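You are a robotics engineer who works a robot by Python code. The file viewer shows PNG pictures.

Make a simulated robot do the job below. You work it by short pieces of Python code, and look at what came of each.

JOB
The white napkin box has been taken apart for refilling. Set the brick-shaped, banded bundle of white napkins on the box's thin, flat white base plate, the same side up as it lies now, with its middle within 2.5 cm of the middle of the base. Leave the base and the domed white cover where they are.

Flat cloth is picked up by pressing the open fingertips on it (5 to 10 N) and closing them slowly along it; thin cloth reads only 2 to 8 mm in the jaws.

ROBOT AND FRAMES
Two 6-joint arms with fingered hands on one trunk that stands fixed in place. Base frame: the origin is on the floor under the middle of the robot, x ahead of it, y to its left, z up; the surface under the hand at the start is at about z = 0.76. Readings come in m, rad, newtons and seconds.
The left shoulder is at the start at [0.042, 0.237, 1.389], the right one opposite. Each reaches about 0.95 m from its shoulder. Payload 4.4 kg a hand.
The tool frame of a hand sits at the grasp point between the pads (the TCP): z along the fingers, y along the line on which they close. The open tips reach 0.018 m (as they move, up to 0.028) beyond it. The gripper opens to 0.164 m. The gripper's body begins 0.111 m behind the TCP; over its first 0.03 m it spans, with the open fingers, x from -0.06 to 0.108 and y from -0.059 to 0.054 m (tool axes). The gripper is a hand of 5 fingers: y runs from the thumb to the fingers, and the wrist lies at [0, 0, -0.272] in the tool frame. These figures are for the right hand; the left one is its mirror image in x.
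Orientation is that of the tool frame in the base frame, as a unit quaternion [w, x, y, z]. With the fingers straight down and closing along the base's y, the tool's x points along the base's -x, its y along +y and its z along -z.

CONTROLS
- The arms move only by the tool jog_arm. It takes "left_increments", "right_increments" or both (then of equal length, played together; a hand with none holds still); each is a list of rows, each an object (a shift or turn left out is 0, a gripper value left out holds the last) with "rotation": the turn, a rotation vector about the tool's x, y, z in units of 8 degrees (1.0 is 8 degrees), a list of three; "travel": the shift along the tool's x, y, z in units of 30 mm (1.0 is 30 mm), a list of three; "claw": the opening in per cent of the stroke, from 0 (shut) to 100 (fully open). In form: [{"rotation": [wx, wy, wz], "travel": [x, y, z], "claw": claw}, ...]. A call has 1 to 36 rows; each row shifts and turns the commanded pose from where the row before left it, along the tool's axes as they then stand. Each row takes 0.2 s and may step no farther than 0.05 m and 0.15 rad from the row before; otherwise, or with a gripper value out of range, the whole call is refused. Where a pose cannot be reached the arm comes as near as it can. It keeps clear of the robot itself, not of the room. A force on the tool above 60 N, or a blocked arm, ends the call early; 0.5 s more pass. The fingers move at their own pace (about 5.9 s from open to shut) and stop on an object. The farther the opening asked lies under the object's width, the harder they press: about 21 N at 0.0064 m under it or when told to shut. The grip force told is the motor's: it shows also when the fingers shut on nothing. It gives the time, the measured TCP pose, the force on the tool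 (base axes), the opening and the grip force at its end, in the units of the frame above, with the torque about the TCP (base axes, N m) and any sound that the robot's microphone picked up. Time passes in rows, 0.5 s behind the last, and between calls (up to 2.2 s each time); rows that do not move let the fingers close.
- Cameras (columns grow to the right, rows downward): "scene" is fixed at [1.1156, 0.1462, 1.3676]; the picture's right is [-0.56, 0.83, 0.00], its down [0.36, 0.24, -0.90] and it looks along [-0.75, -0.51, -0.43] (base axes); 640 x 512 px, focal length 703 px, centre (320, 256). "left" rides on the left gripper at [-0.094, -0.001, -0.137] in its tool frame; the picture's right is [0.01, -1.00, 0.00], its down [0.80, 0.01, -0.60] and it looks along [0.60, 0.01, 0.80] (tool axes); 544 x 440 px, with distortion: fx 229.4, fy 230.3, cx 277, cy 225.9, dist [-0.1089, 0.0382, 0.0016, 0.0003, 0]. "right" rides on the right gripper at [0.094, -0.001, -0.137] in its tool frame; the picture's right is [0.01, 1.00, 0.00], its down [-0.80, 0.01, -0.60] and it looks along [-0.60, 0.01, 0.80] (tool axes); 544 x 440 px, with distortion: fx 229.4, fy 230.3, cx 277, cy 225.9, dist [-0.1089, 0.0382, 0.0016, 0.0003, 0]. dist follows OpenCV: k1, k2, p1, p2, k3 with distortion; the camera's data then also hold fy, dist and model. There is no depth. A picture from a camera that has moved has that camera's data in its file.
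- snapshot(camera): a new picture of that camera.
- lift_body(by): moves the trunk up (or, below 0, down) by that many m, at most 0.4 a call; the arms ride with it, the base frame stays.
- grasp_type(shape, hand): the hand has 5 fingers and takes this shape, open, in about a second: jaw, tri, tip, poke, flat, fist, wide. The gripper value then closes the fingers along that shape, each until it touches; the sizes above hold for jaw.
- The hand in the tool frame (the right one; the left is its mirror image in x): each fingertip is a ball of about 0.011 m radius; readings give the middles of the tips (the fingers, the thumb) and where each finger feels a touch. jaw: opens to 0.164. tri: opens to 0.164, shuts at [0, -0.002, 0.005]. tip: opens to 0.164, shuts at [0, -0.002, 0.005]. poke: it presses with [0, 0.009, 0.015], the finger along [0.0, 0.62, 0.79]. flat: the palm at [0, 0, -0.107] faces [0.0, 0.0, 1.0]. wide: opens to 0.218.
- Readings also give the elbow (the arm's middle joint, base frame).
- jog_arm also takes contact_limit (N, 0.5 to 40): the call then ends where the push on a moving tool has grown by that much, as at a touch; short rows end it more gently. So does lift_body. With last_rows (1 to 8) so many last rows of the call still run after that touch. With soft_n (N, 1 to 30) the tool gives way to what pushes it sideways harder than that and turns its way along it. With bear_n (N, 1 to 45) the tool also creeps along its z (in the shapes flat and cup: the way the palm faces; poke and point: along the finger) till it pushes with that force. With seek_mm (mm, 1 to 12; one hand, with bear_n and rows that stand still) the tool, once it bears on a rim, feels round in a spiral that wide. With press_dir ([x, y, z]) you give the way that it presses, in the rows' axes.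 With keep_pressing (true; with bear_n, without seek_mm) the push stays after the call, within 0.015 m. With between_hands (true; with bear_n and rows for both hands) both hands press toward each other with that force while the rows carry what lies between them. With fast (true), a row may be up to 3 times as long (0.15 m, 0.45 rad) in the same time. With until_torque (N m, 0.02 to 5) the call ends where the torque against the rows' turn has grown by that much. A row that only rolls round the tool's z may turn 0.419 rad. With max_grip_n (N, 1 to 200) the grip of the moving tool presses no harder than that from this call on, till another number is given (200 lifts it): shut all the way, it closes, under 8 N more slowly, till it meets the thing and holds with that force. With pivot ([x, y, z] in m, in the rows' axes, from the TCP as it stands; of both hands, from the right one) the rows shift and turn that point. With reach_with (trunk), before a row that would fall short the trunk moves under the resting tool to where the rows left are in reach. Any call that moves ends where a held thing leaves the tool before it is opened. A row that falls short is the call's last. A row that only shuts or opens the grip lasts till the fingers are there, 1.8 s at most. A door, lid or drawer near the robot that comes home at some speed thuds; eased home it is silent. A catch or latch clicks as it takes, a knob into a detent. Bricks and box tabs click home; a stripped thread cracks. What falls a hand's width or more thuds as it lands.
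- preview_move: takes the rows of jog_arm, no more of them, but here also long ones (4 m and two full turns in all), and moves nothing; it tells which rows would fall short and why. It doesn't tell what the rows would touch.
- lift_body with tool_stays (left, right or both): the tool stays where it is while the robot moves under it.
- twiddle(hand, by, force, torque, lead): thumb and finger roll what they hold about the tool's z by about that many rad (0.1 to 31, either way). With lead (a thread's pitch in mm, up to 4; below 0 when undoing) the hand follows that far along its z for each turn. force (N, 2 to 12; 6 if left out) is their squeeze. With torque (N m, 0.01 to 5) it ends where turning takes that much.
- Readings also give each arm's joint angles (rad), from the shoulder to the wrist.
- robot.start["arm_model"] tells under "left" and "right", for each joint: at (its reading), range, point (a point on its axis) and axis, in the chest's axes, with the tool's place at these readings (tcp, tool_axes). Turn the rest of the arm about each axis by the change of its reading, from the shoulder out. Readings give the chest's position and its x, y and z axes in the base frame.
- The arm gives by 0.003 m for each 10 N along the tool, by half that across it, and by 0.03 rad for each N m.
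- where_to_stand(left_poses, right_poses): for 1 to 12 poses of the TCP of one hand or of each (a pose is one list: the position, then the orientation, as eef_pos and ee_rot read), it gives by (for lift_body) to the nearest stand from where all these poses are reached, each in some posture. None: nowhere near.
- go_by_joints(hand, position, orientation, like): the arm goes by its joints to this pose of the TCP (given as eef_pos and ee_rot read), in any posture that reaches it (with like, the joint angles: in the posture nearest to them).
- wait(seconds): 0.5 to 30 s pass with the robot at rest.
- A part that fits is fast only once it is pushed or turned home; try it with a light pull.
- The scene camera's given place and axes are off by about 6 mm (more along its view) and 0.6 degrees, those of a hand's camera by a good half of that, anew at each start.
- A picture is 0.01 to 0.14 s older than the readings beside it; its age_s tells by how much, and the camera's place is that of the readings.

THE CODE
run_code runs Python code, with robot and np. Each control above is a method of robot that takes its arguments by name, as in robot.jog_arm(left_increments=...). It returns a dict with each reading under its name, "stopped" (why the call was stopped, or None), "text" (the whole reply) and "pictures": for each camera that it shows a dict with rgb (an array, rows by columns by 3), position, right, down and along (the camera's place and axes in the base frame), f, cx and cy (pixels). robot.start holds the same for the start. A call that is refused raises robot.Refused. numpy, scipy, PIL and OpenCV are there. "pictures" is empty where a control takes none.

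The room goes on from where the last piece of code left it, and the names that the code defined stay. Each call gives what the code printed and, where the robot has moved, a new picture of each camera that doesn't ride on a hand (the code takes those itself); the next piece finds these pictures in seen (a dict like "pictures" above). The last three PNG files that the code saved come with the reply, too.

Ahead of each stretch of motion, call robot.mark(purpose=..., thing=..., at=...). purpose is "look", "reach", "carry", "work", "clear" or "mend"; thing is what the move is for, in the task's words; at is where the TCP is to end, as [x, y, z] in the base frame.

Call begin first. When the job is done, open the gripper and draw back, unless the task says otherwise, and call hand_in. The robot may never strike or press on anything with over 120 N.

Request:
begin()

```text
The code runs in /workdir/runs/start0.
time_s: 0.0
left_eef_pos: [0.6552, -0.0601, 1.0487]
left_ee_rot: [-0.001, -0.001, 1.0, 0.001]
left_wrist_force: [0.0, 0.6, 0.5]
left_moment: [0.01, 0.0, 0.0]
left_grip_width: 0.1636
left_grasp_force: 0.0
left_shape: jaw
left_fingertips: [[-0.0426, 0.0932, 0.0059], [-0.0144, 0.093, 0.0061], [0.0139, 0.0926, 0.0059], [0.0429, 0.0936, 0.0062], [0.0005, -0.0961, 0.0034]]
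left_joint angles: [1.365, -0.169, 0.0, 0.471, 0.176, -1.714, 2.068]
left_elbow: [0.3584, 0.0965, 1.3083]
right_eef_pos: [0.3727, -0.5543, 0.9404]
right_ee_rot: [-0.001, -0.001, 1.0, 0.001]
right_wrist_force: [-0.6, 0.6, -0.4]
right_moment: [0.03, 0.0, -0.02]
right_grip_width: 0.164
right_grasp_force: 0.1
right_shape: jaw
right_fingertips: [[0.0431, 0.0934, 0.0071], [0.014, 0.0937, 0.0073], [-0.0143, 0.0923, 0.0066], [-0.0439, 0.0928, 0.0074], [0.0005, -0.0961, 0.004]]
right_joint angles: [-0.049, 1.143, 0.0, 1.731, -2.002, 1.587, 1.702]
right_elbow: [0.0396, -0.563, 1.2258]
trunk travel left (down, up): [-0.625, 0.117]
chest position: [0.009, -0.0055, 1.3712]
chest axes: [[1.0, 0.0002, -0.0089], [-0.0002, 1.0, 0.0043], [0.0089, -0.0043, 1.0]]
at 0 s; pictures: scene
```

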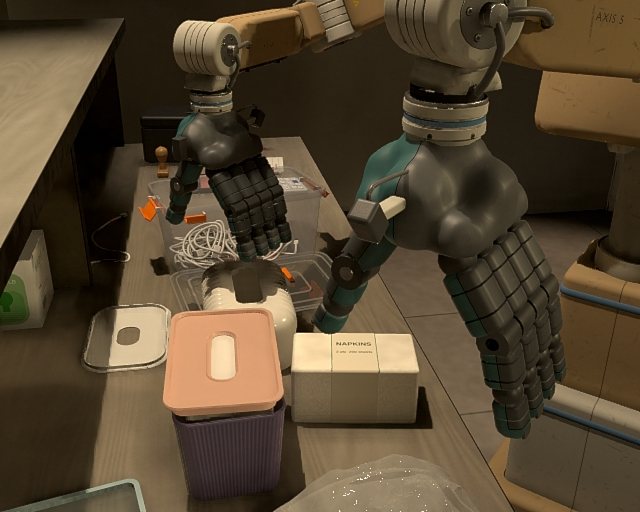

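```python
from PIL import Image
import cv2
print(robot.start.keys())
pics={}
for c in ['scene','left','right']:
    r=robot.snapshot(camera=c)
    p=r['pictures'][c]; pics[c]=p
    print(c,{k:v for k,v in p.items() if k!='rgb'})
    im=Image.fromarray(p['rgb']); im=im.resize((im.width*2,im.height*2),Image.LANCZOS); im.save(c+'0.png')
print(robot.start['arm_model'])
```

```text
dict_keys(['stopped', 'text', 'time_s', 'left_eef_pos', 'left_ee_rot', 'left_wrist_force', 'left_moment', 'left_grip_width', 'left_grasp_force', 'left_shape', 'left_fingertips', 'left_joint angles', 'left_elbow', 'right_eef_pos', 'right_ee_rot', 'right_wrist_force', 'right_moment', 'right_grip_width', 'right_grasp_force', 'right_shape', 'right_fingertips', 'right_joint angles', 'right_elbow', 'trunk travel left (down, up)', 'chest position', 'chest axes', 'pictures', 'arm_model'])
scene {'position': array([1.1156, 0.1462, 1.3676]), 'right': array([-0.5635,  0.8261,  0.    ]), 'down': array([ 0.3567,  0.2433, -0.902 ]), 'along': array([-0.7451, -0.5083, -0.4317]), 'f': 703.4, 'cx': 320.0, 'cy': 256.0, 'age_s': 0.041}
left {'position': array([ 0.7483, -0.0633,  1.1873]), 'right': array([-0.0096, -1.    , -0.0033]), 'down': array([-0.7997,  0.0057,  0.6004]), 'along': array([-0.6003,  0.0084, -0.7998]), 'f': 229.4, 'cx': 277.0, 'cy': 225.9, 'fy': 230.3, 'dist': array([-0.1089,  0.0382,  0.0016,  0.0003,  0.    ]), 'model': 'radial', 'age_s': 0.03}
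right {'position': array([ 0.2789, -0.5553,  1.078 ]), 'right': array([-0.0132,  0.9999,  0.0027]), 'down': array([0.8026, 0.0091, 0.5964]), 'along': array([ 0.5963,  0.0101, -0.8027]), 'f': 229.4, 'cx': 277.0, 'cy': 225.9, 'fy': 230.3, 'dist': array([-0.1089,  0.0382,  0.0016,  0.0003,  0.    ]), 'model': 'radial', 'age_s': 0.016}
{'left': {'at': [1.36485, -0.17, 0.0, 0.47159, 0.17698, -1.71426, 2.06787], 'range': [[-1.15192, 2.96706], [-0.40143, 2.56563], [0.0, 0.0], [0.03491, 2.51327], [-2.86234, 2.86234], [-2.00713, 2.00713], [-3.00197, 3.00197]], 'point': [[0.0117, 0.1764, 0.0004], [0.0325, 0.2434, 0.0164], [0.1252, 0.2031, -0.0156], [0.3478, 0.1002, -0.0612], [0.4455, 0.0538, -0.0747], [0.6384, -0.0501, -0.0397], [0.6391, -0.0505, -0.0946]], 'axis': [[0.0017, -0.9566, -0.2914], [0.1988, -0.2852, 0.9376], [0.0, 0.0, 0.0], [-0.4423, -0.8799, -0.1739], [-0.8694, 0.4682, -0.1578], [-0.4741, -0.8805, 0.0], [-0.0132, 0.0071, 0.9999]], 'slides': [False, False, False, False, False, False, False], 'tcp': [0.642, -0.052, -0.3116], 'tool_axes': [[-0.9999, -0.0031, -0.0132], [-0.003, 1.0, -0.0071], [0.0132, -0.0071, -0.9999]]}, 'right': {'at': [-0.04852, 1.14371, 0.0, 1.73206, -2.00242, 1.58616, 1.70205], 'range': [[-1.15192, 2.96706], [-0.40143, 2.56563], [0.0, 0.0], [0.03491, 2.51327], [-2.86234, 2.86234], [-2.00713, 2.00713], [-3.00197, 3.00197]], 'point': [[0.0117, -0.1644, 0.0019], [0.0107, -0.2364, 0.0022], [0.0075, -0.3331, -0.0413], [0.031, -0.5593, -0.1439], [0.1385, -0.5733, -0.1539], [0.3584, -0.544, -0.1481], [0.3591, -0.5443, -0.2031]], 'axis': [[-0.0018, -0.954, 0.2997], [-0.9991, 0.0146, 0.0403], [0.0, 0.0, 0.0], [0.0308, -0.4105, 0.9114], [0.9909, 0.1321, 0.026], [-0.1319, 0.9912, -0.0081], [0.0116, -0.0066, -0.9999]], 'slides': [False, False, False, False, False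, False, False], 'tcp': [0.3616, -0.5458, -0.4201], 'tool_axes': [[-0.9999, -0.0012, -0.0116], [-0.0011, 1.0, -0.0066], [0.0116, -0.0066, -0.9999]]}}
at 0 s; pictures: scene0.png, left0.png, right0.png
```

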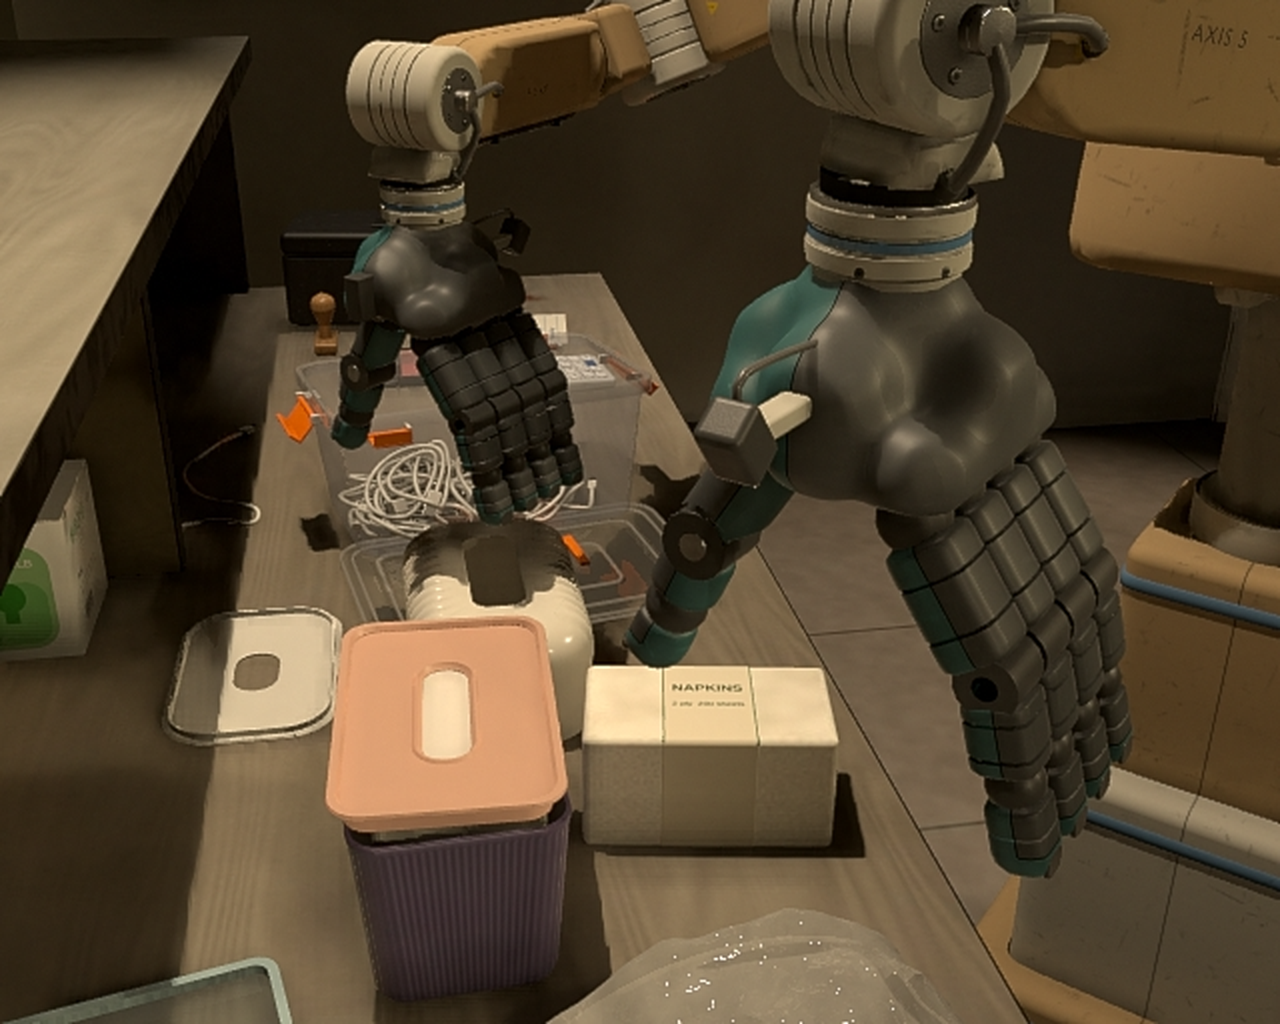

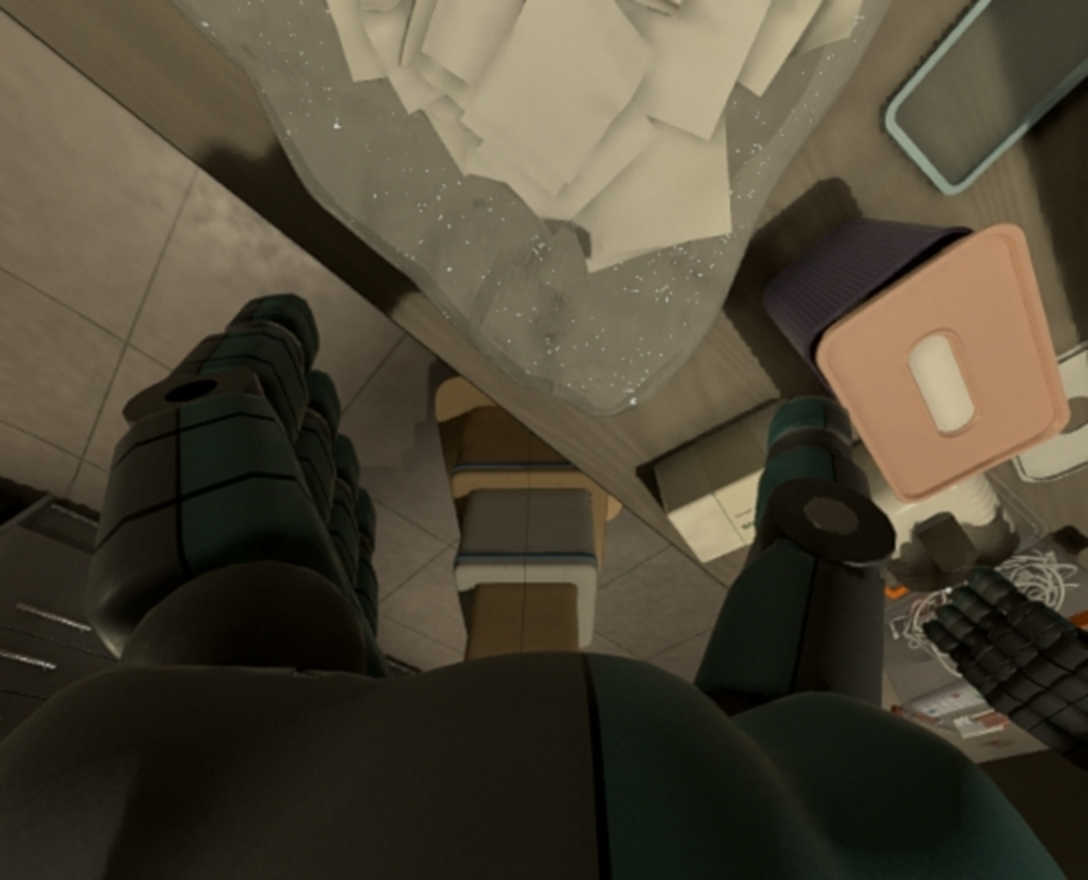

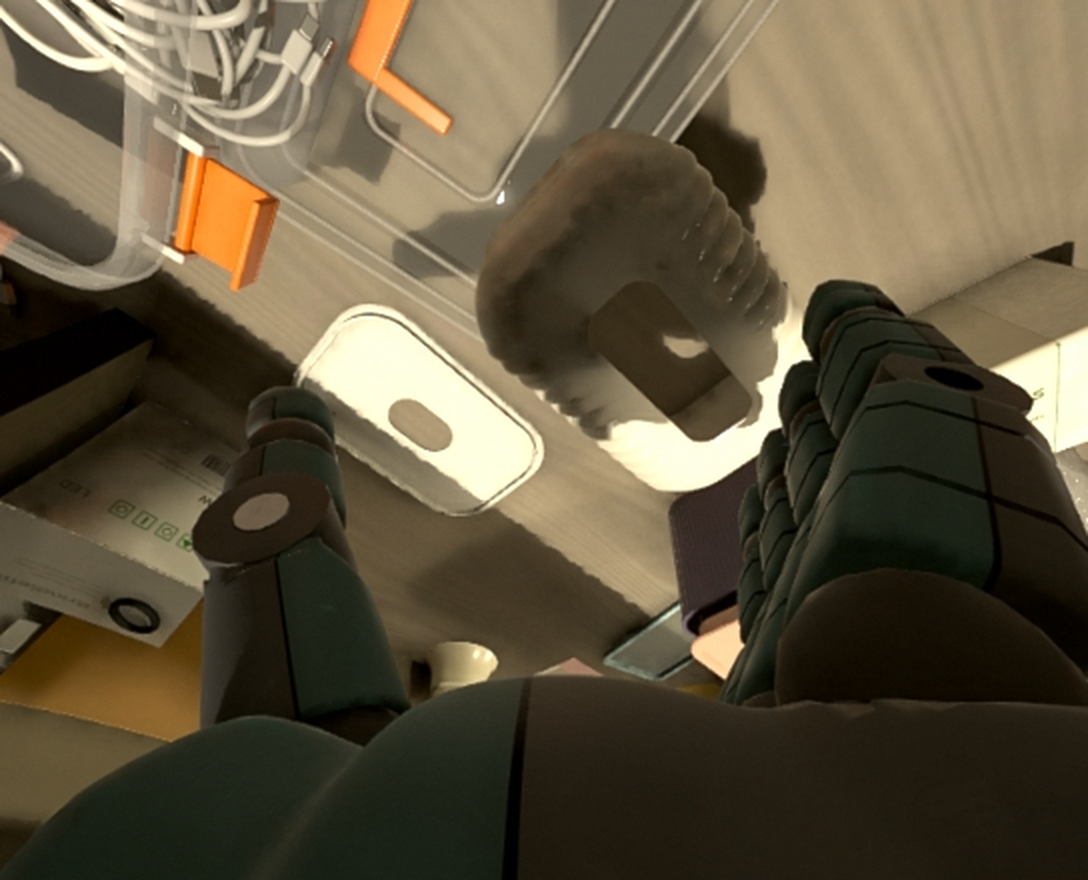

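```python
def ray(p,u,v):
    if 'dist' in p:
        K=np.array([[p['f'],0,p['cx']],[0,p['fy'],p['cy']],[0,0,1]])
        x,y=cv2.undistortPointsIter(np.array([[[u,v]]],float),K,np.array(p['dist']),None,None,(3,100,1e-9))[0,0]
    else:
        x,y=(u-p['cx'])/p['f'],(v-p['cy'])/p['f']
    d=x*np.array(p['right'])+y*np.array(p['down'])+np.array(p['along'])
    return np.array(p['position']),d/np.linalg.norm(d)
def onz(p,u,v,z):
    o,d=ray(p,u,v); return o+d*(z-o[2])/d[2]
def proj(p,P):
    q=np.array(P)-p['position']; c=np.array([q@p['right'],q@p['down'],q@p['along']])
    if 'dist' in p:
        K=np.array([[p['f'],0,p['cx']],[0,p['fy'],p['cy']],[0,0,1]])
        return cv2.projectPoints(c[None,None],np.zeros(3),np.zeros(3),K,np.array(p['dist']))[0][0,0]
    return np.array([p['cx']+p['f']*c[0]/c[2],p['cy']+p['f']*c[1]/c[2]])
def tri(*obs):
    A=np.zeros((3,3));b=np.zeros(3);rs=[]
    for p,u,v in obs:
        o,d=ray(p,u,v);M=np.eye(3)-np.outer(d,d);A+=M;b+=M@o;rs.append((o,M))
    X=np.linalg.solve(A,b)
    return X,[np.linalg.norm(M@(X-o)) for o,M in rs]
def crop(p,box,s,name,gamma=1.0):
    a=p['rgb']
    if gamma!=1: a=(255*(a/255.)**gamma).astype(np.uint8)
    im=Image.fromarray(a).crop(box); im=im.resize((im.width*s,im.height*s),Image.BICUBIC); im.save(name)
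np.set_printoptions(precision=4,suppress=True)
S,L,R=pics['scene'],pics['left'],pics['right']
print('base hole',tri((S,128,335.5),(R,210,212.3)))
print('base hole',onz(S,128,335.5,.76),onz(R,210,212.3,.76))
print('bundle bottom',onz(S,293,422,.76),onz(S,415,423,.76))
crop(S,(270,310,450,450),6,'a.png'); crop(S,(60,280,220,390),7,'b.png'); crop(R,(130,130,300,280),6,'c.png')
```

```text
base hole (array([ 0.4872, -0.6619,  0.7592]), [np.float64(0.001988980864878477), np.float64(0.001988980864878549)])
base hole [ 0.4883 -0.658   0.76  ] [ 0.4882 -0.6635  0.76  ]
bundle bottom [ 0.513  -0.3087  0.76  ] [ 0.4227 -0.1727  0.76  ]
at 0 s; pictures: a.png, b.png, c.png
```

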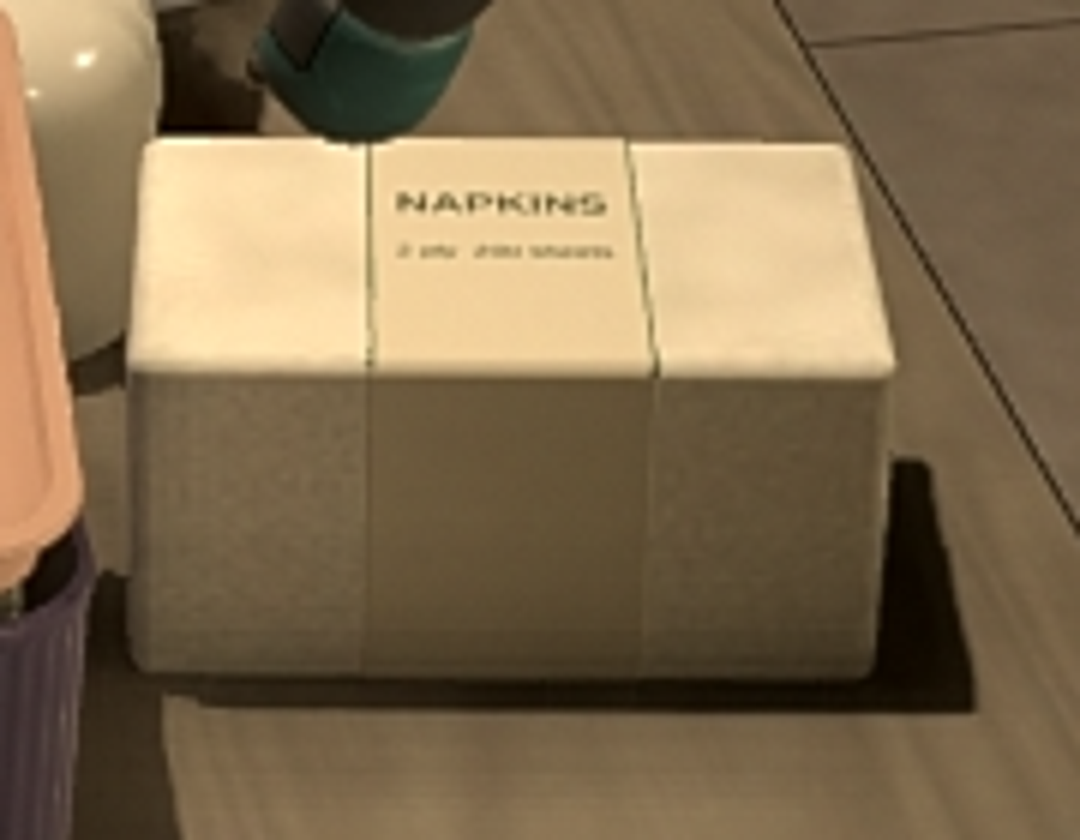

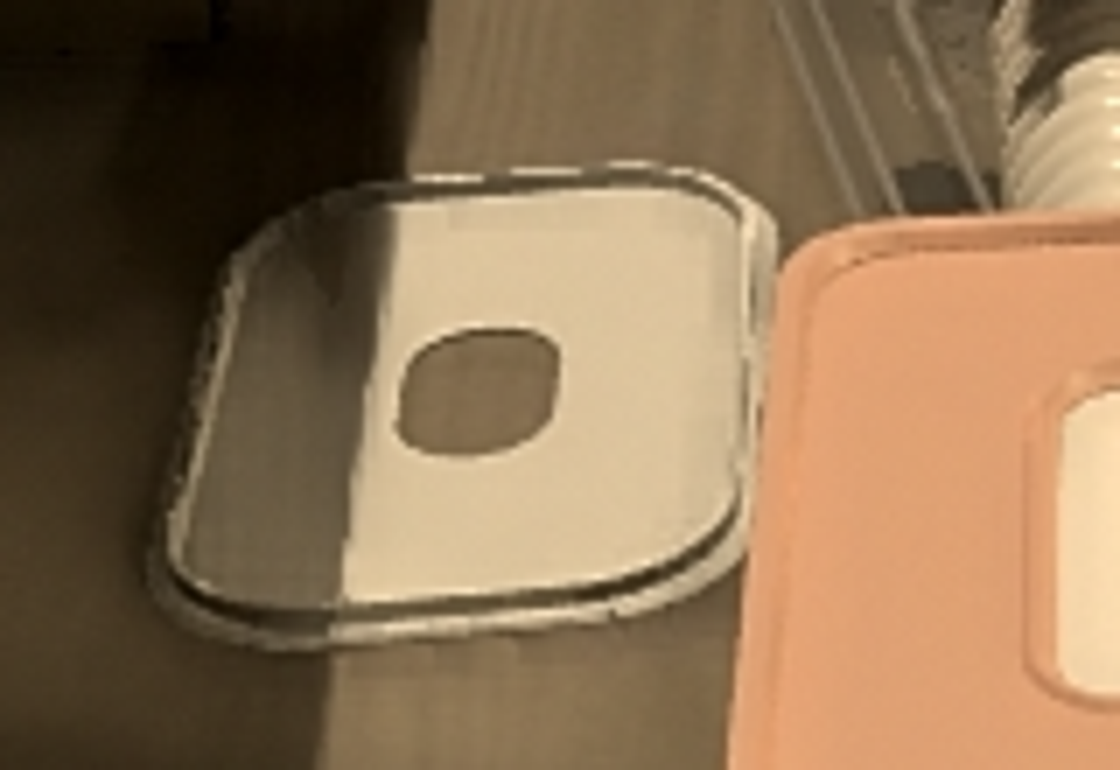

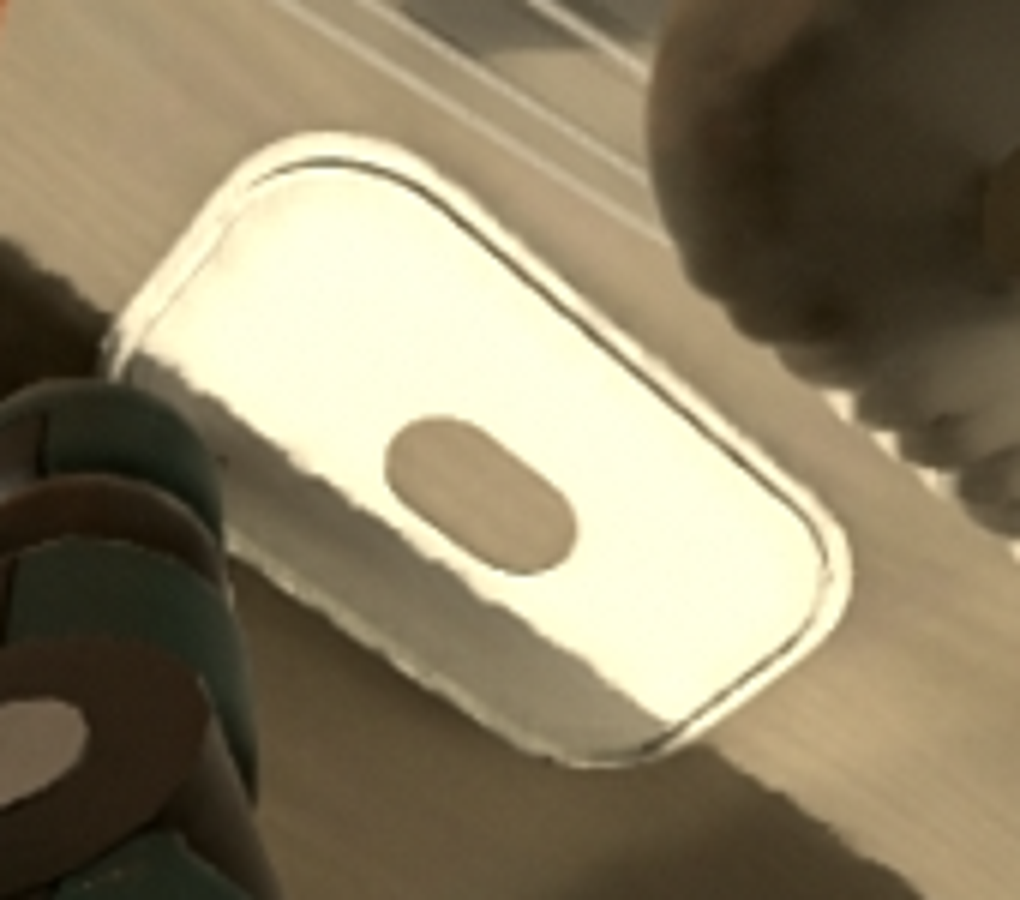

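```python
def projN(p,P):
    q=P-p['position']; c=np.stack([q@p['right'],q@p['down'],q@p['along']],-1)
    x=c[...,0]/c[...,2];y=c[...,1]/c[...,2]
    if 'dist' in p:
        k1,k2,p1,p2,k3=p['dist'];r2=x*x+y*y;k=1+k1*r2+k2*r2*r2
        x,y=x*k+2*p1*x*y+p2*(r2+2*x*x),y*k+p1*(r2+2*y*y)+2*p2*x*y
    u=p['cx']+p['f']*x;v=p['cy']+p.get('fy',p['f'])*y
    u=np.where(c[...,2]>0.01,u,-1e3)
    return u,v
def ortho(p,z,x0,x1,y0,y1,s=1500,gamma=0.8):
    # picture: right = +x, up = +y
    xs=np.arange(x0,x1,1/s);ys=np.arange(y1,y0,-1/s)
    X,Y=np.meshgrid(xs,ys);u,v=projN(p,np.stack([X,Y,X*0+z],-1))
    a=cv2.remap(p['rgb'],u.astype(np.float32),v.astype(np.float32),cv2.INTER_CUBIC)
    a=(255*(a/255.)**gamma).astype(np.uint8)
    for x in np.arange(np.ceil(x0*20)/20,x1,.05):
        i=int(round((x-x0)*s));cv2.line(a,(i,0),(i,a.shape[0]),(0,200,255),1);cv2.putText(a,'%.2f'%x,(i+2,12),0,.4,(255,255,0))
    for y in np.arange(np.ceil(y0*20)/20,y1,.05):
        i=int(round((y1-y)*s));cv2.line(a,(0,i),(a.shape[1],i),(0,200,255),1);cv2.putText(a,'%.2f'%y,(2,i-2),0,.4,(255,255,0))
    return a
Image.fromarray(ortho(S,.762,.2,.85,-.85,-.1)).save('a.png')
Image.fromarray(ortho(R,.762,.2,.85,-.85,-.1)).save('b.png')
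# bundle
bl=onz(S,270+130/6,310+674/6,.76);br=onz(S,270+876/6,310+680/6,.76)
print(bl,br,np.linalg.norm(bl-br))
for z in [.83,.84,.845,.85]:
    c=[onz(S,270+u/6-.5,310+v/6-.5,z) for u,v in [(126,368),(897,374),(848,144),(148,138)]]
    print(z,np.array(c)[:,:2].ravel(),[np.linalg.norm(c[i]-c[i-1]).round(4) for i in range(4)],np.mean(c,0))
for z in [1.0,1.05,1.1,1.15,1.2]:
    print(z,onz(S,124,18.5,z),onz(S,0,247,z))
print(onz(S,92,286,.76),onz(S,124,146,.76))
Image.fromarray(ortho(L,.843,.2,.85,-.85,-.1)).save('c.png')
```

```text
[ 0.5145 -0.3098  0.76  ] [ 0.4226 -0.1713  0.76  ] 0.16626774109178055
0.83 [ 0.4997 -0.3211  0.4062 -0.1799  0.3275 -0.2332  0.4199 -0.3735] [np.float64(0.0955), np.float64(0.1694), np.float64(0.0951), np.float64(0.168)] [ 0.4133 -0.2769  0.83  ]
0.84 [ 0.5112 -0.3124  0.4194 -0.1738  0.3421 -0.2262  0.4328 -0.3639] [np.float64(0.0938), np.float64(0.1662), np.float64(0.0933), np.float64(0.1649)] [ 0.4264 -0.2691  0.84  ]
0.845 [ 0.5169 -0.308   0.426  -0.1708  0.3495 -0.2226  0.4393 -0.359 ] [np.float64(0.0929), np.float64(0.1646), np.float64(0.0924), np.float64(0.1633)] [ 0.4329 -0.2651  0.845 ]
0.85 [ 0.5227 -0.3037  0.4326 -0.1678  0.3568 -0.2191  0.4458 -0.3542] [np.float64(0.092), np.float64(0.1631), np.float64(0.0915), np.float64(0.1618)] [ 0.4395 -0.2612  0.85  ]
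1.0 [-0.9329 -2.2264  1.    ] [ 0.684 -0.63   1.   ]
1.05 [-0.6543 -1.9037  1.05  ] [ 0.7427 -0.5245  1.05  ]
1.1 [-0.3756 -1.581   1.1   ] [ 0.8014 -0.4189  1.1   ]
1.15 [-0.097  -1.2583  1.15  ] [ 0.8601 -0.3133  1.15  ]
1.2 [ 0.1816 -0.9356  1.2   ] [ 0.9188 -0.2077  1.2   ]
[ 0.4084 -0.8433  0.76  ] [-0.2304 -1.4772  0.76  ]
at 0 s; pictures: a.png, b.png, c.png
```

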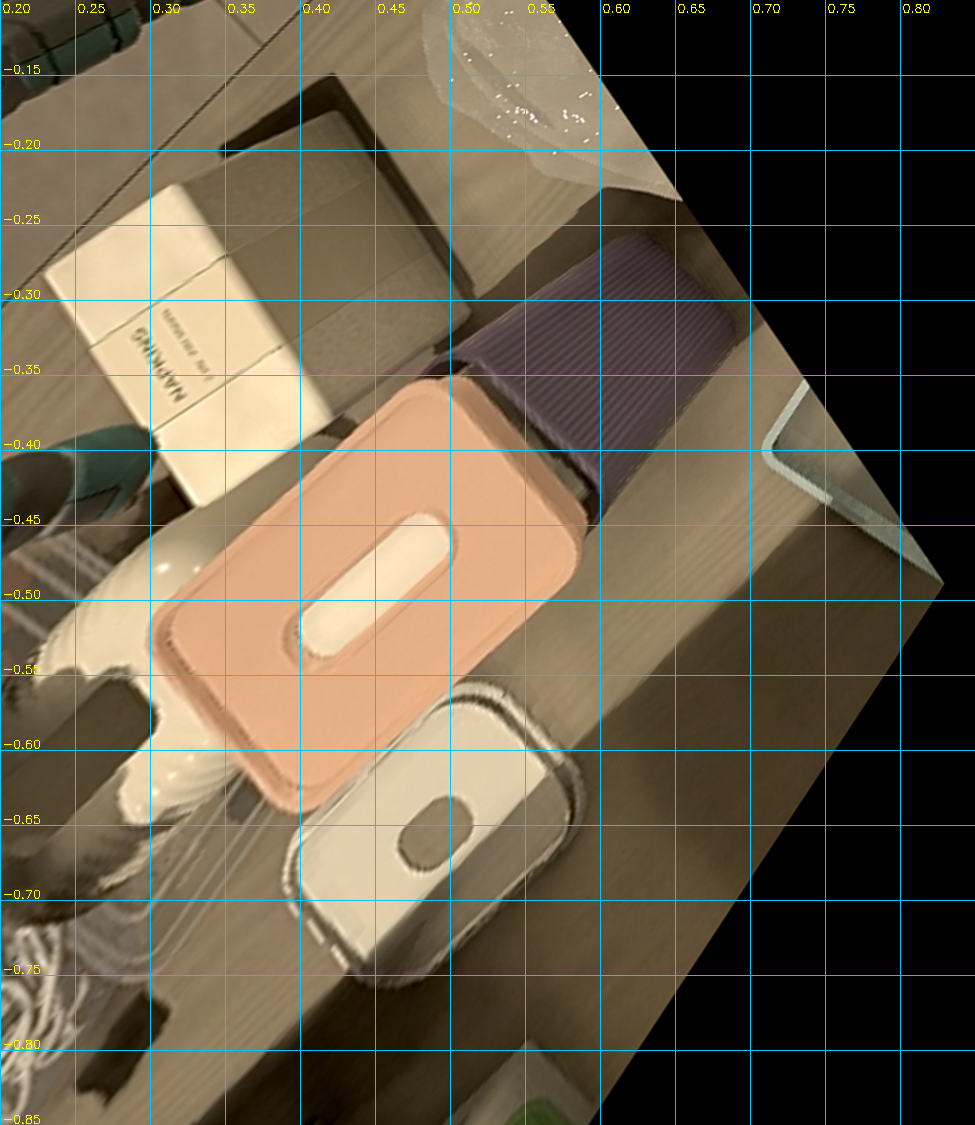

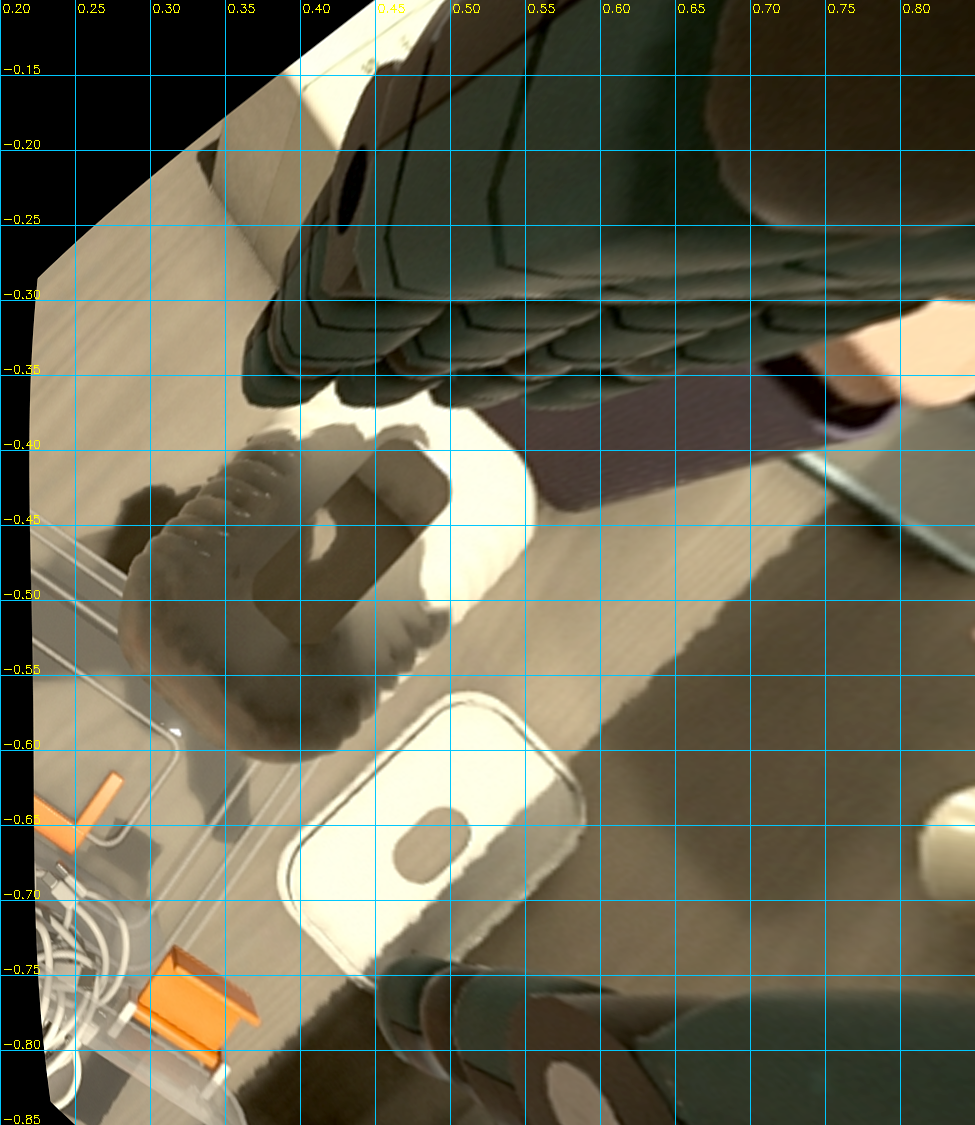

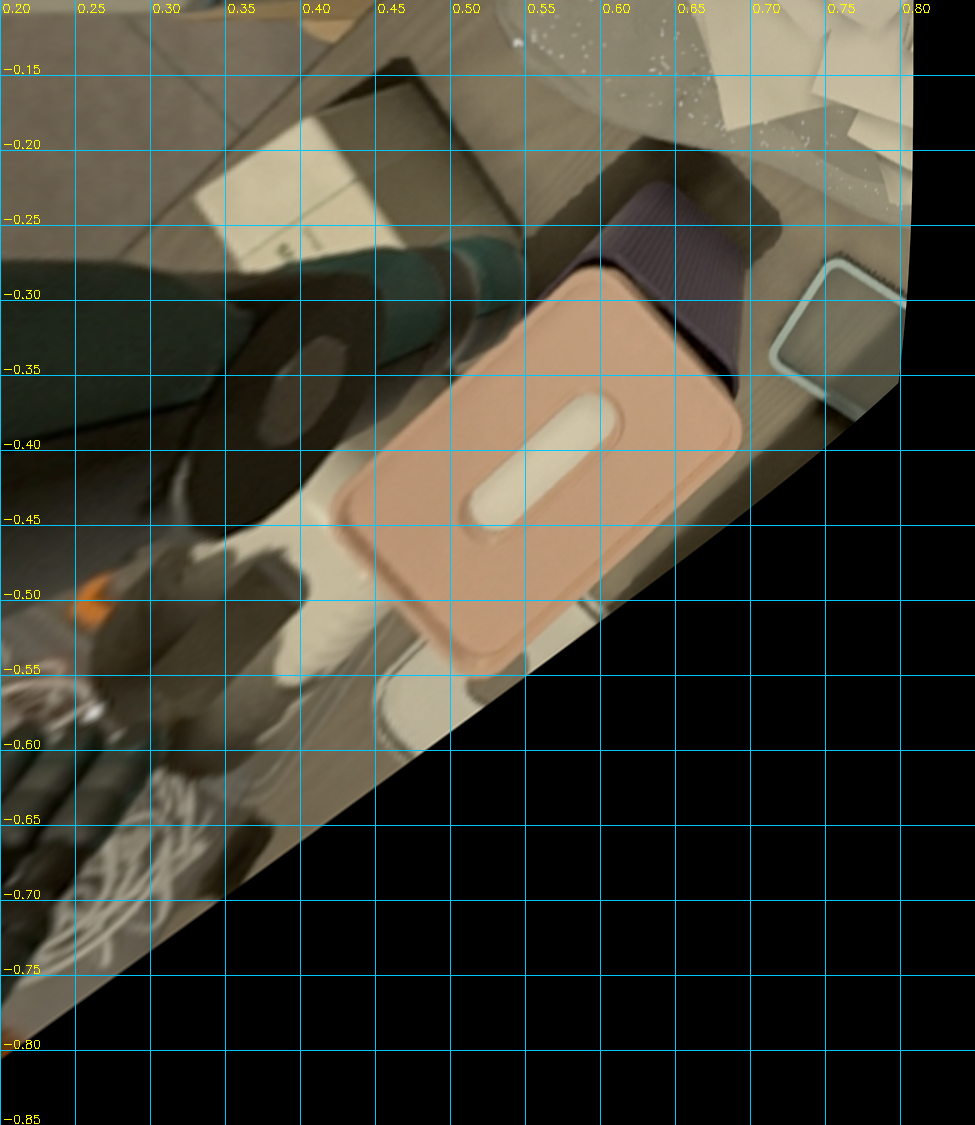

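```python
from scipy.spatial.transform import Rotation as Rot
def Rq(q): return Rot.from_quat([q[1],q[2],q[3],q[0]]).as_matrix()
def qR(M):
    q=Rot.from_matrix(M).as_quat(); return [q[3],q[0],q[1],q[2]]
def ab(P): return np.array([(P[0]+P[1])/2**.5,(P[0]-P[1])/2**.5,P[2]])
st=robot.start
X,e=tri((S,247,285),(R,335,181),(L,472,273));print('cover slot',X,ab(X),e)
X,e=tri((S,223,357),(L,470.5,192));print('pink lid',X,ab(X),e)
X,e=tri((S,411,333.5),(L,352.5,281));print('bundle corner',X,e)
RL=Rq(st['left_ee_rot']);PL=np.array(st['left_eef_pos'])
for n,a,b in [('pip',(491.5,344.5),(95,195)),('thumb ip',(346,272),(415,257))]:
    X,e=tri((S,*a),(L,*b));print(n,RL.T@(X-PL),e)
crop(S,(0,0,300,340),3,'a.png',0.55); crop(L,(300,170,420,300),8,'b.png',.8); crop(R,(424,100,544,250),7,'c.png',1)
```

```text
cover slot [ 0.3795 -0.4921  0.8615] [-0.0797  0.6163  0.8615] [np.float64(0.006344141983891777), np.float64(0.0019555744719432946), np.float64(0.006802432068511789)]
pink lid [ 0.5888 -0.3574  0.889 ] [0.1636 0.6691 0.889 ] [np.float64(0.0019425168535192991), np.float64(0.0019425168535192894)]
bundle corner [ 0.2624 -0.2627  0.7869] [np.float64(0.0016159880485831927), np.float64(0.0016159880485831248)]
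pip [-0.0515  0.0732 -0.056 ] [np.float64(0.003027712936838725), np.float64(0.003027712936838737)]
thumb ip [ 0.0015 -0.0826 -0.044 ] [np.float64(0.0013471867197661592), np.float64(0.0013471867197662423)]
at 0 s; pictures: a.png, b.png, c.png
```

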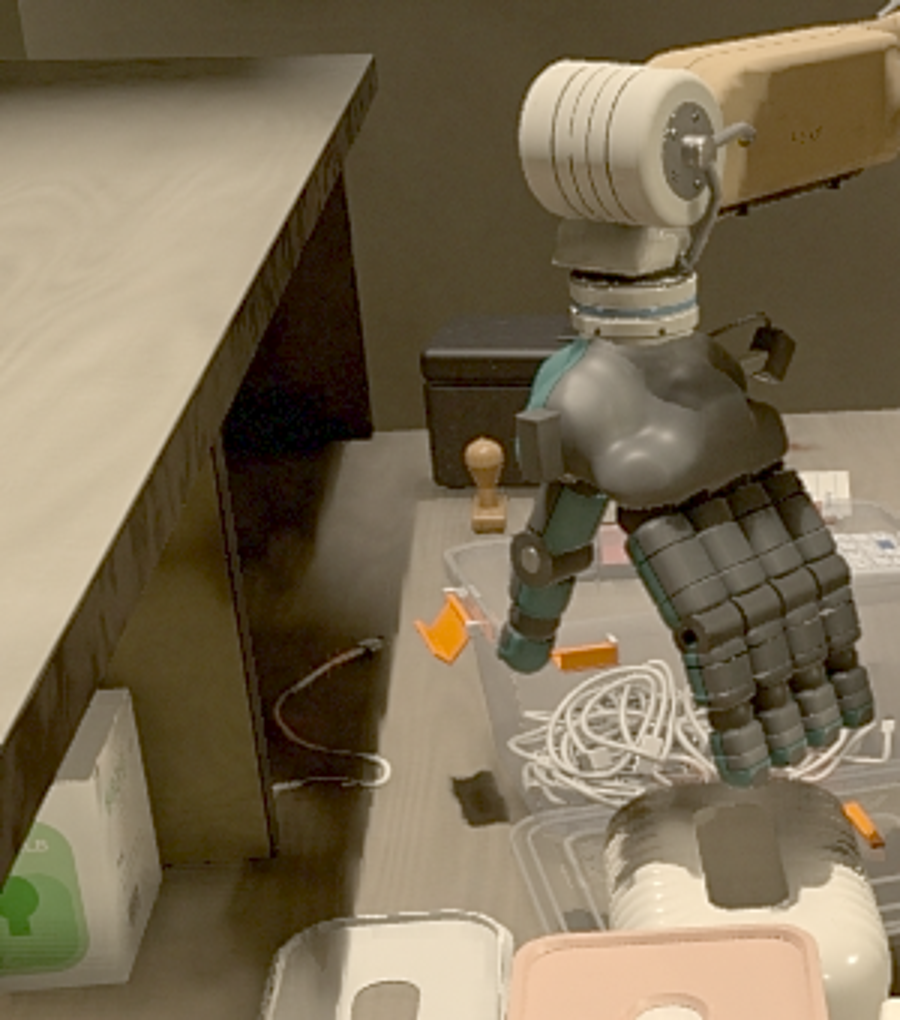

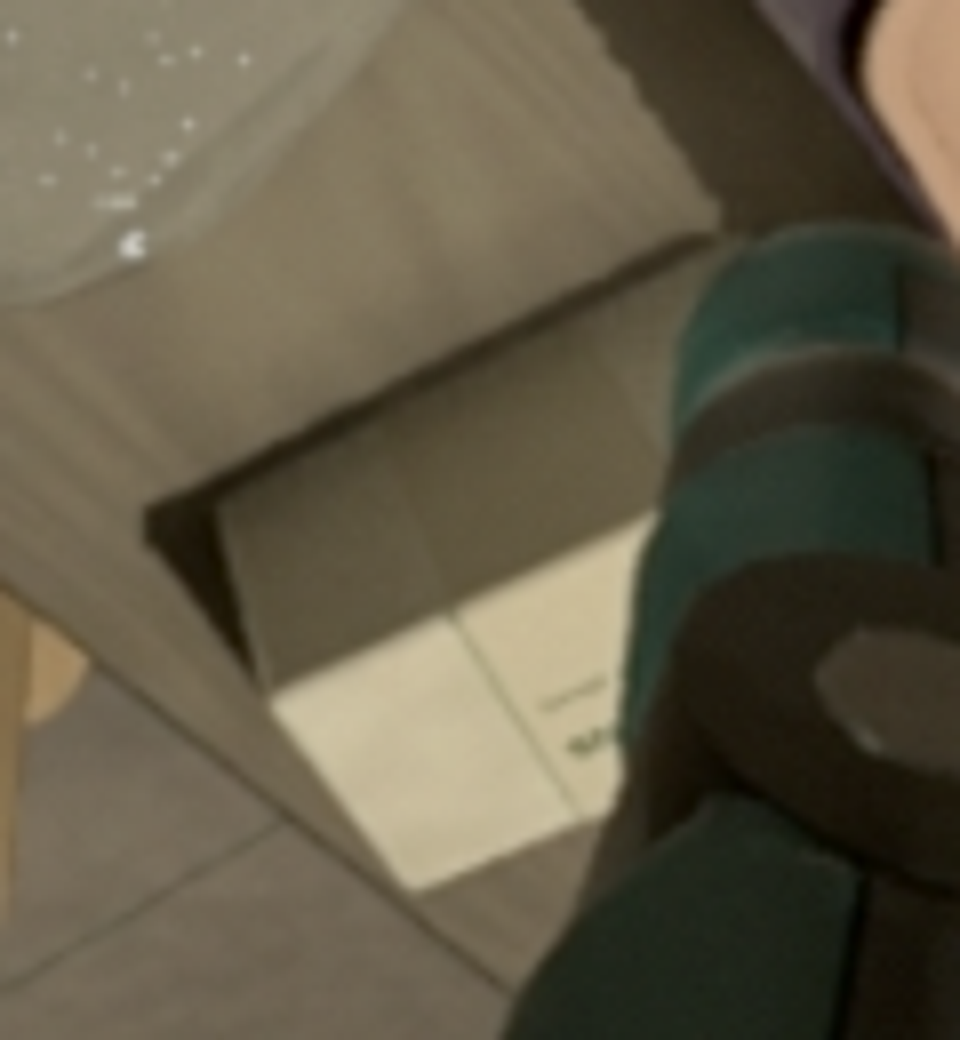

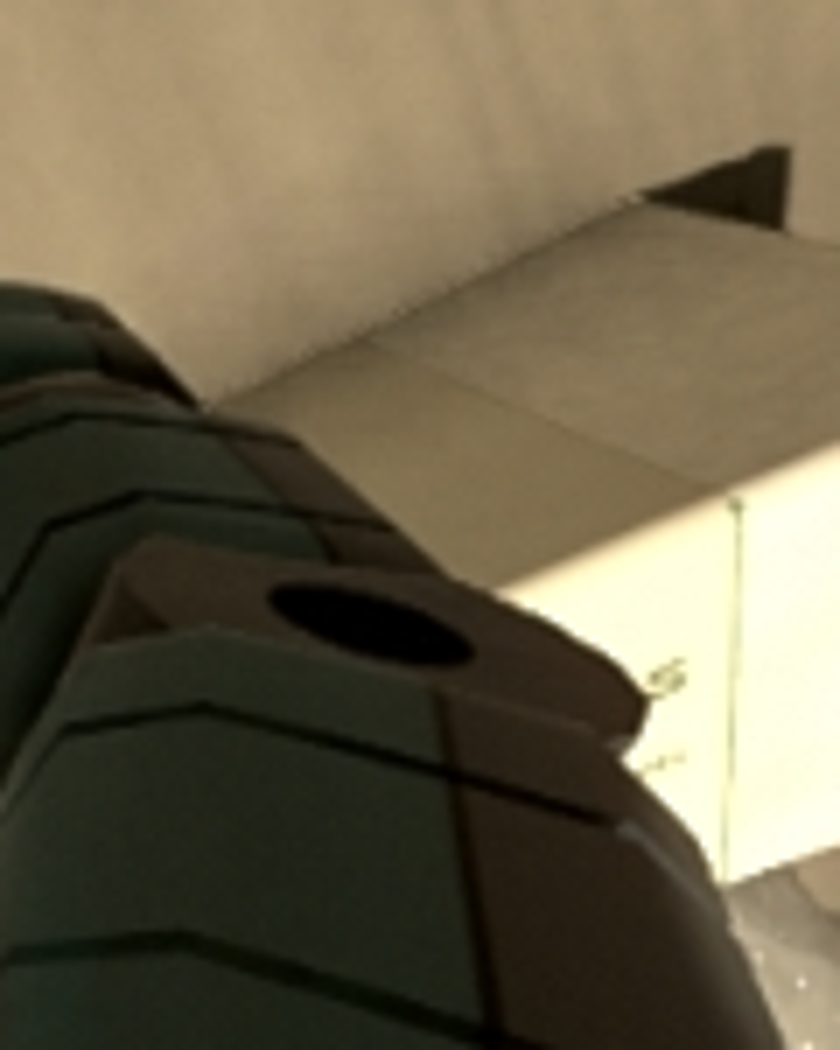

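```python
o1=[(S,270+626/6-.5,310+141/6-.5),(L,300+585/8-.5,170+818/8-.5),(R,424+737/7-.5,100+495/7-.5)]
o2=[(S,270+658/6-.5,310+374/6-.5),(L,300+450/8-.5,170+614/8-.5),(R,424+724/7-.5,100+883/7-.5)]
for o in (o1,o2):
    print(tri(*o)); print(tri(o[0],o[2])[0],tri(o[1],o[2])[0]); print([onz(*k,.843) for k in o])
print('R bottom',onz(R,424+640/7-.5,100+200/7-.5,.76),onz(R,424+365/7-.5,100+337/7-.5,.76),onz(R,424+205/7-.5,100+410/7-.5,.76))
print('L bottom',onz(L,300+215/8-.5,170+505/8-.5,.76),onz(L,300+700/8-.5,170+245/8-.5,.76))
f=onz(S,276/3-.5,857/3-.5,.76);print('foot',ab(f))
for z in np.arange(.95,1.15,.02): print(round(z,2),proj(S,[f[0],f[1],z])*3)
f2=onz(S,372/3-.5,437/3-.5,.76);print('foot2',ab(f2))
for z in np.arange(1.0,1.16,.02): print(round(z,2),proj(S,[f2[0],f2[1],z])*3, ab(onz(S,374/3-.5,55/3-.5,z)),ab(onz(S,-.5,745/3-.5,z)), 'under',ab(onz(S,376/3-.5,88/3-.5,z)),ab(onz(S,-.5,890/3-.5,z)))
print('R foot',ab(onz(R,76,170,.76)),ab(onz(R,60,155,.76)))
Image.fromarray(ortho(R,.80,.2,.7,-.8,-.3)).save('a.png');Image.fromarray(ortho(S,.80,.2,.7,-.8,-.3)).save('b.png')
```

```text
(array([ 0.3689, -0.2689,  0.8461]), [np.float64(0.005882870070056461), np.float64(0.004156629761806219), np.float64(0.0026223284991717206)])
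[ 0.3707 -0.2664  0.8436] [ 0.3668 -0.2702  0.8497]
[array([ 0.3747, -0.2676,  0.843 ]), array([ 0.3596, -0.2743,  0.843 ]), array([ 0.3693, -0.2615,  0.843 ])]
(array([ 0.446 , -0.2152,  0.8461]), [np.float64(0.006320086517999658), np.float64(0.0045606282270403775), np.float64(0.0025463999207803803)])
[ 0.4489 -0.2125  0.8439] [ 0.4434 -0.2164  0.8497]
[array([ 0.4522, -0.2143,  0.843 ]), array([ 0.4373, -0.2194,  0.843 ]), array([ 0.4483, -0.2066,  0.843 ])]
R bottom [ 0.3408 -0.2212  0.76  ] [ 0.369  -0.2624  0.76  ] [ 0.3859 -0.2904  0.76  ]
L bottom [ 0.4068 -0.1767  0.76  ] [ 0.4966 -0.3009  0.76  ]
foot [-0.3111  0.8863  0.76  ]
0.95 [228.014  563.2009]
0.97 [222.767  530.1275]
0.99 [217.4442 496.5765]
1.01 [212.0439 462.5376]
1.03 [206.5646 427.9999]
1.05 [201.0043 392.9524]
1.07 [195.3614 357.3838]
1.09 [189.634  321.2824]
1.11 [183.8201 284.6361]
1.13 [177.9178 247.4324]
foot2 [-1.2165  0.8836  0.76  ]
1.0 [339.7578 189.041 ] [-2.2562  0.9153  1.    ] [0.0406 0.9292 1.    ] under [-1.922   0.8931  1.    ] [0.1721 0.9022 1.    ]
1.02 [337.0612 167.3543] [-2.0849  0.9028  1.02  ] [0.087 0.916 1.02 ] under [-1.7689  0.8818  1.02  ] [0.2112 0.8904 1.02  ]
1.04 [334.341  145.4783] [-1.9136  0.8903  1.04  ] [0.1333 0.9027 1.04  ] under [-1.6158  0.8705  1.04  ] [0.2504 0.8786 1.04  ]
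1.06 [331.5969 123.4104] [-1.7423  0.8778  1.06  ] [0.1796 0.8895 1.06  ] under [-1.4627  0.8592  1.06  ] [0.2896 0.8668 1.06  ]
1.08 [328.8287 101.148 ] [-1.571   0.8653  1.08  ] [0.226  0.8762 1.08  ] under [-1.3096  0.8479  1.08  ] [0.3288 0.855  1.08  ]
1.1 [326.036   78.6886] [-1.3997  0.8528  1.1   ] [0.2723 0.8629 1.1   ] under [-1.1565  0.8366  1.1   ] [0.368  0.8432 1.1   ]
1.12 [323.2184  56.0296] [-1.2284  0.8403  1.12  ] [0.3186 0.8497 1.12  ] under [-1.0033  0.8253  1.12  ] [0.4071 0.8314 1.12  ]
1.14 [320.3757  33.1683] [-1.0571  0.8278  1.14  ] [0.365  0.8364 1.14  ] under [-0.8502  0.814   1.14  ] [0.4463 0.8196 1.14  ]
R foot [-0.3211  0.9015  0.76  ] [-0.3469  0.8936  0.76  ]
at 0 s; pictures: a.png, b.png
```

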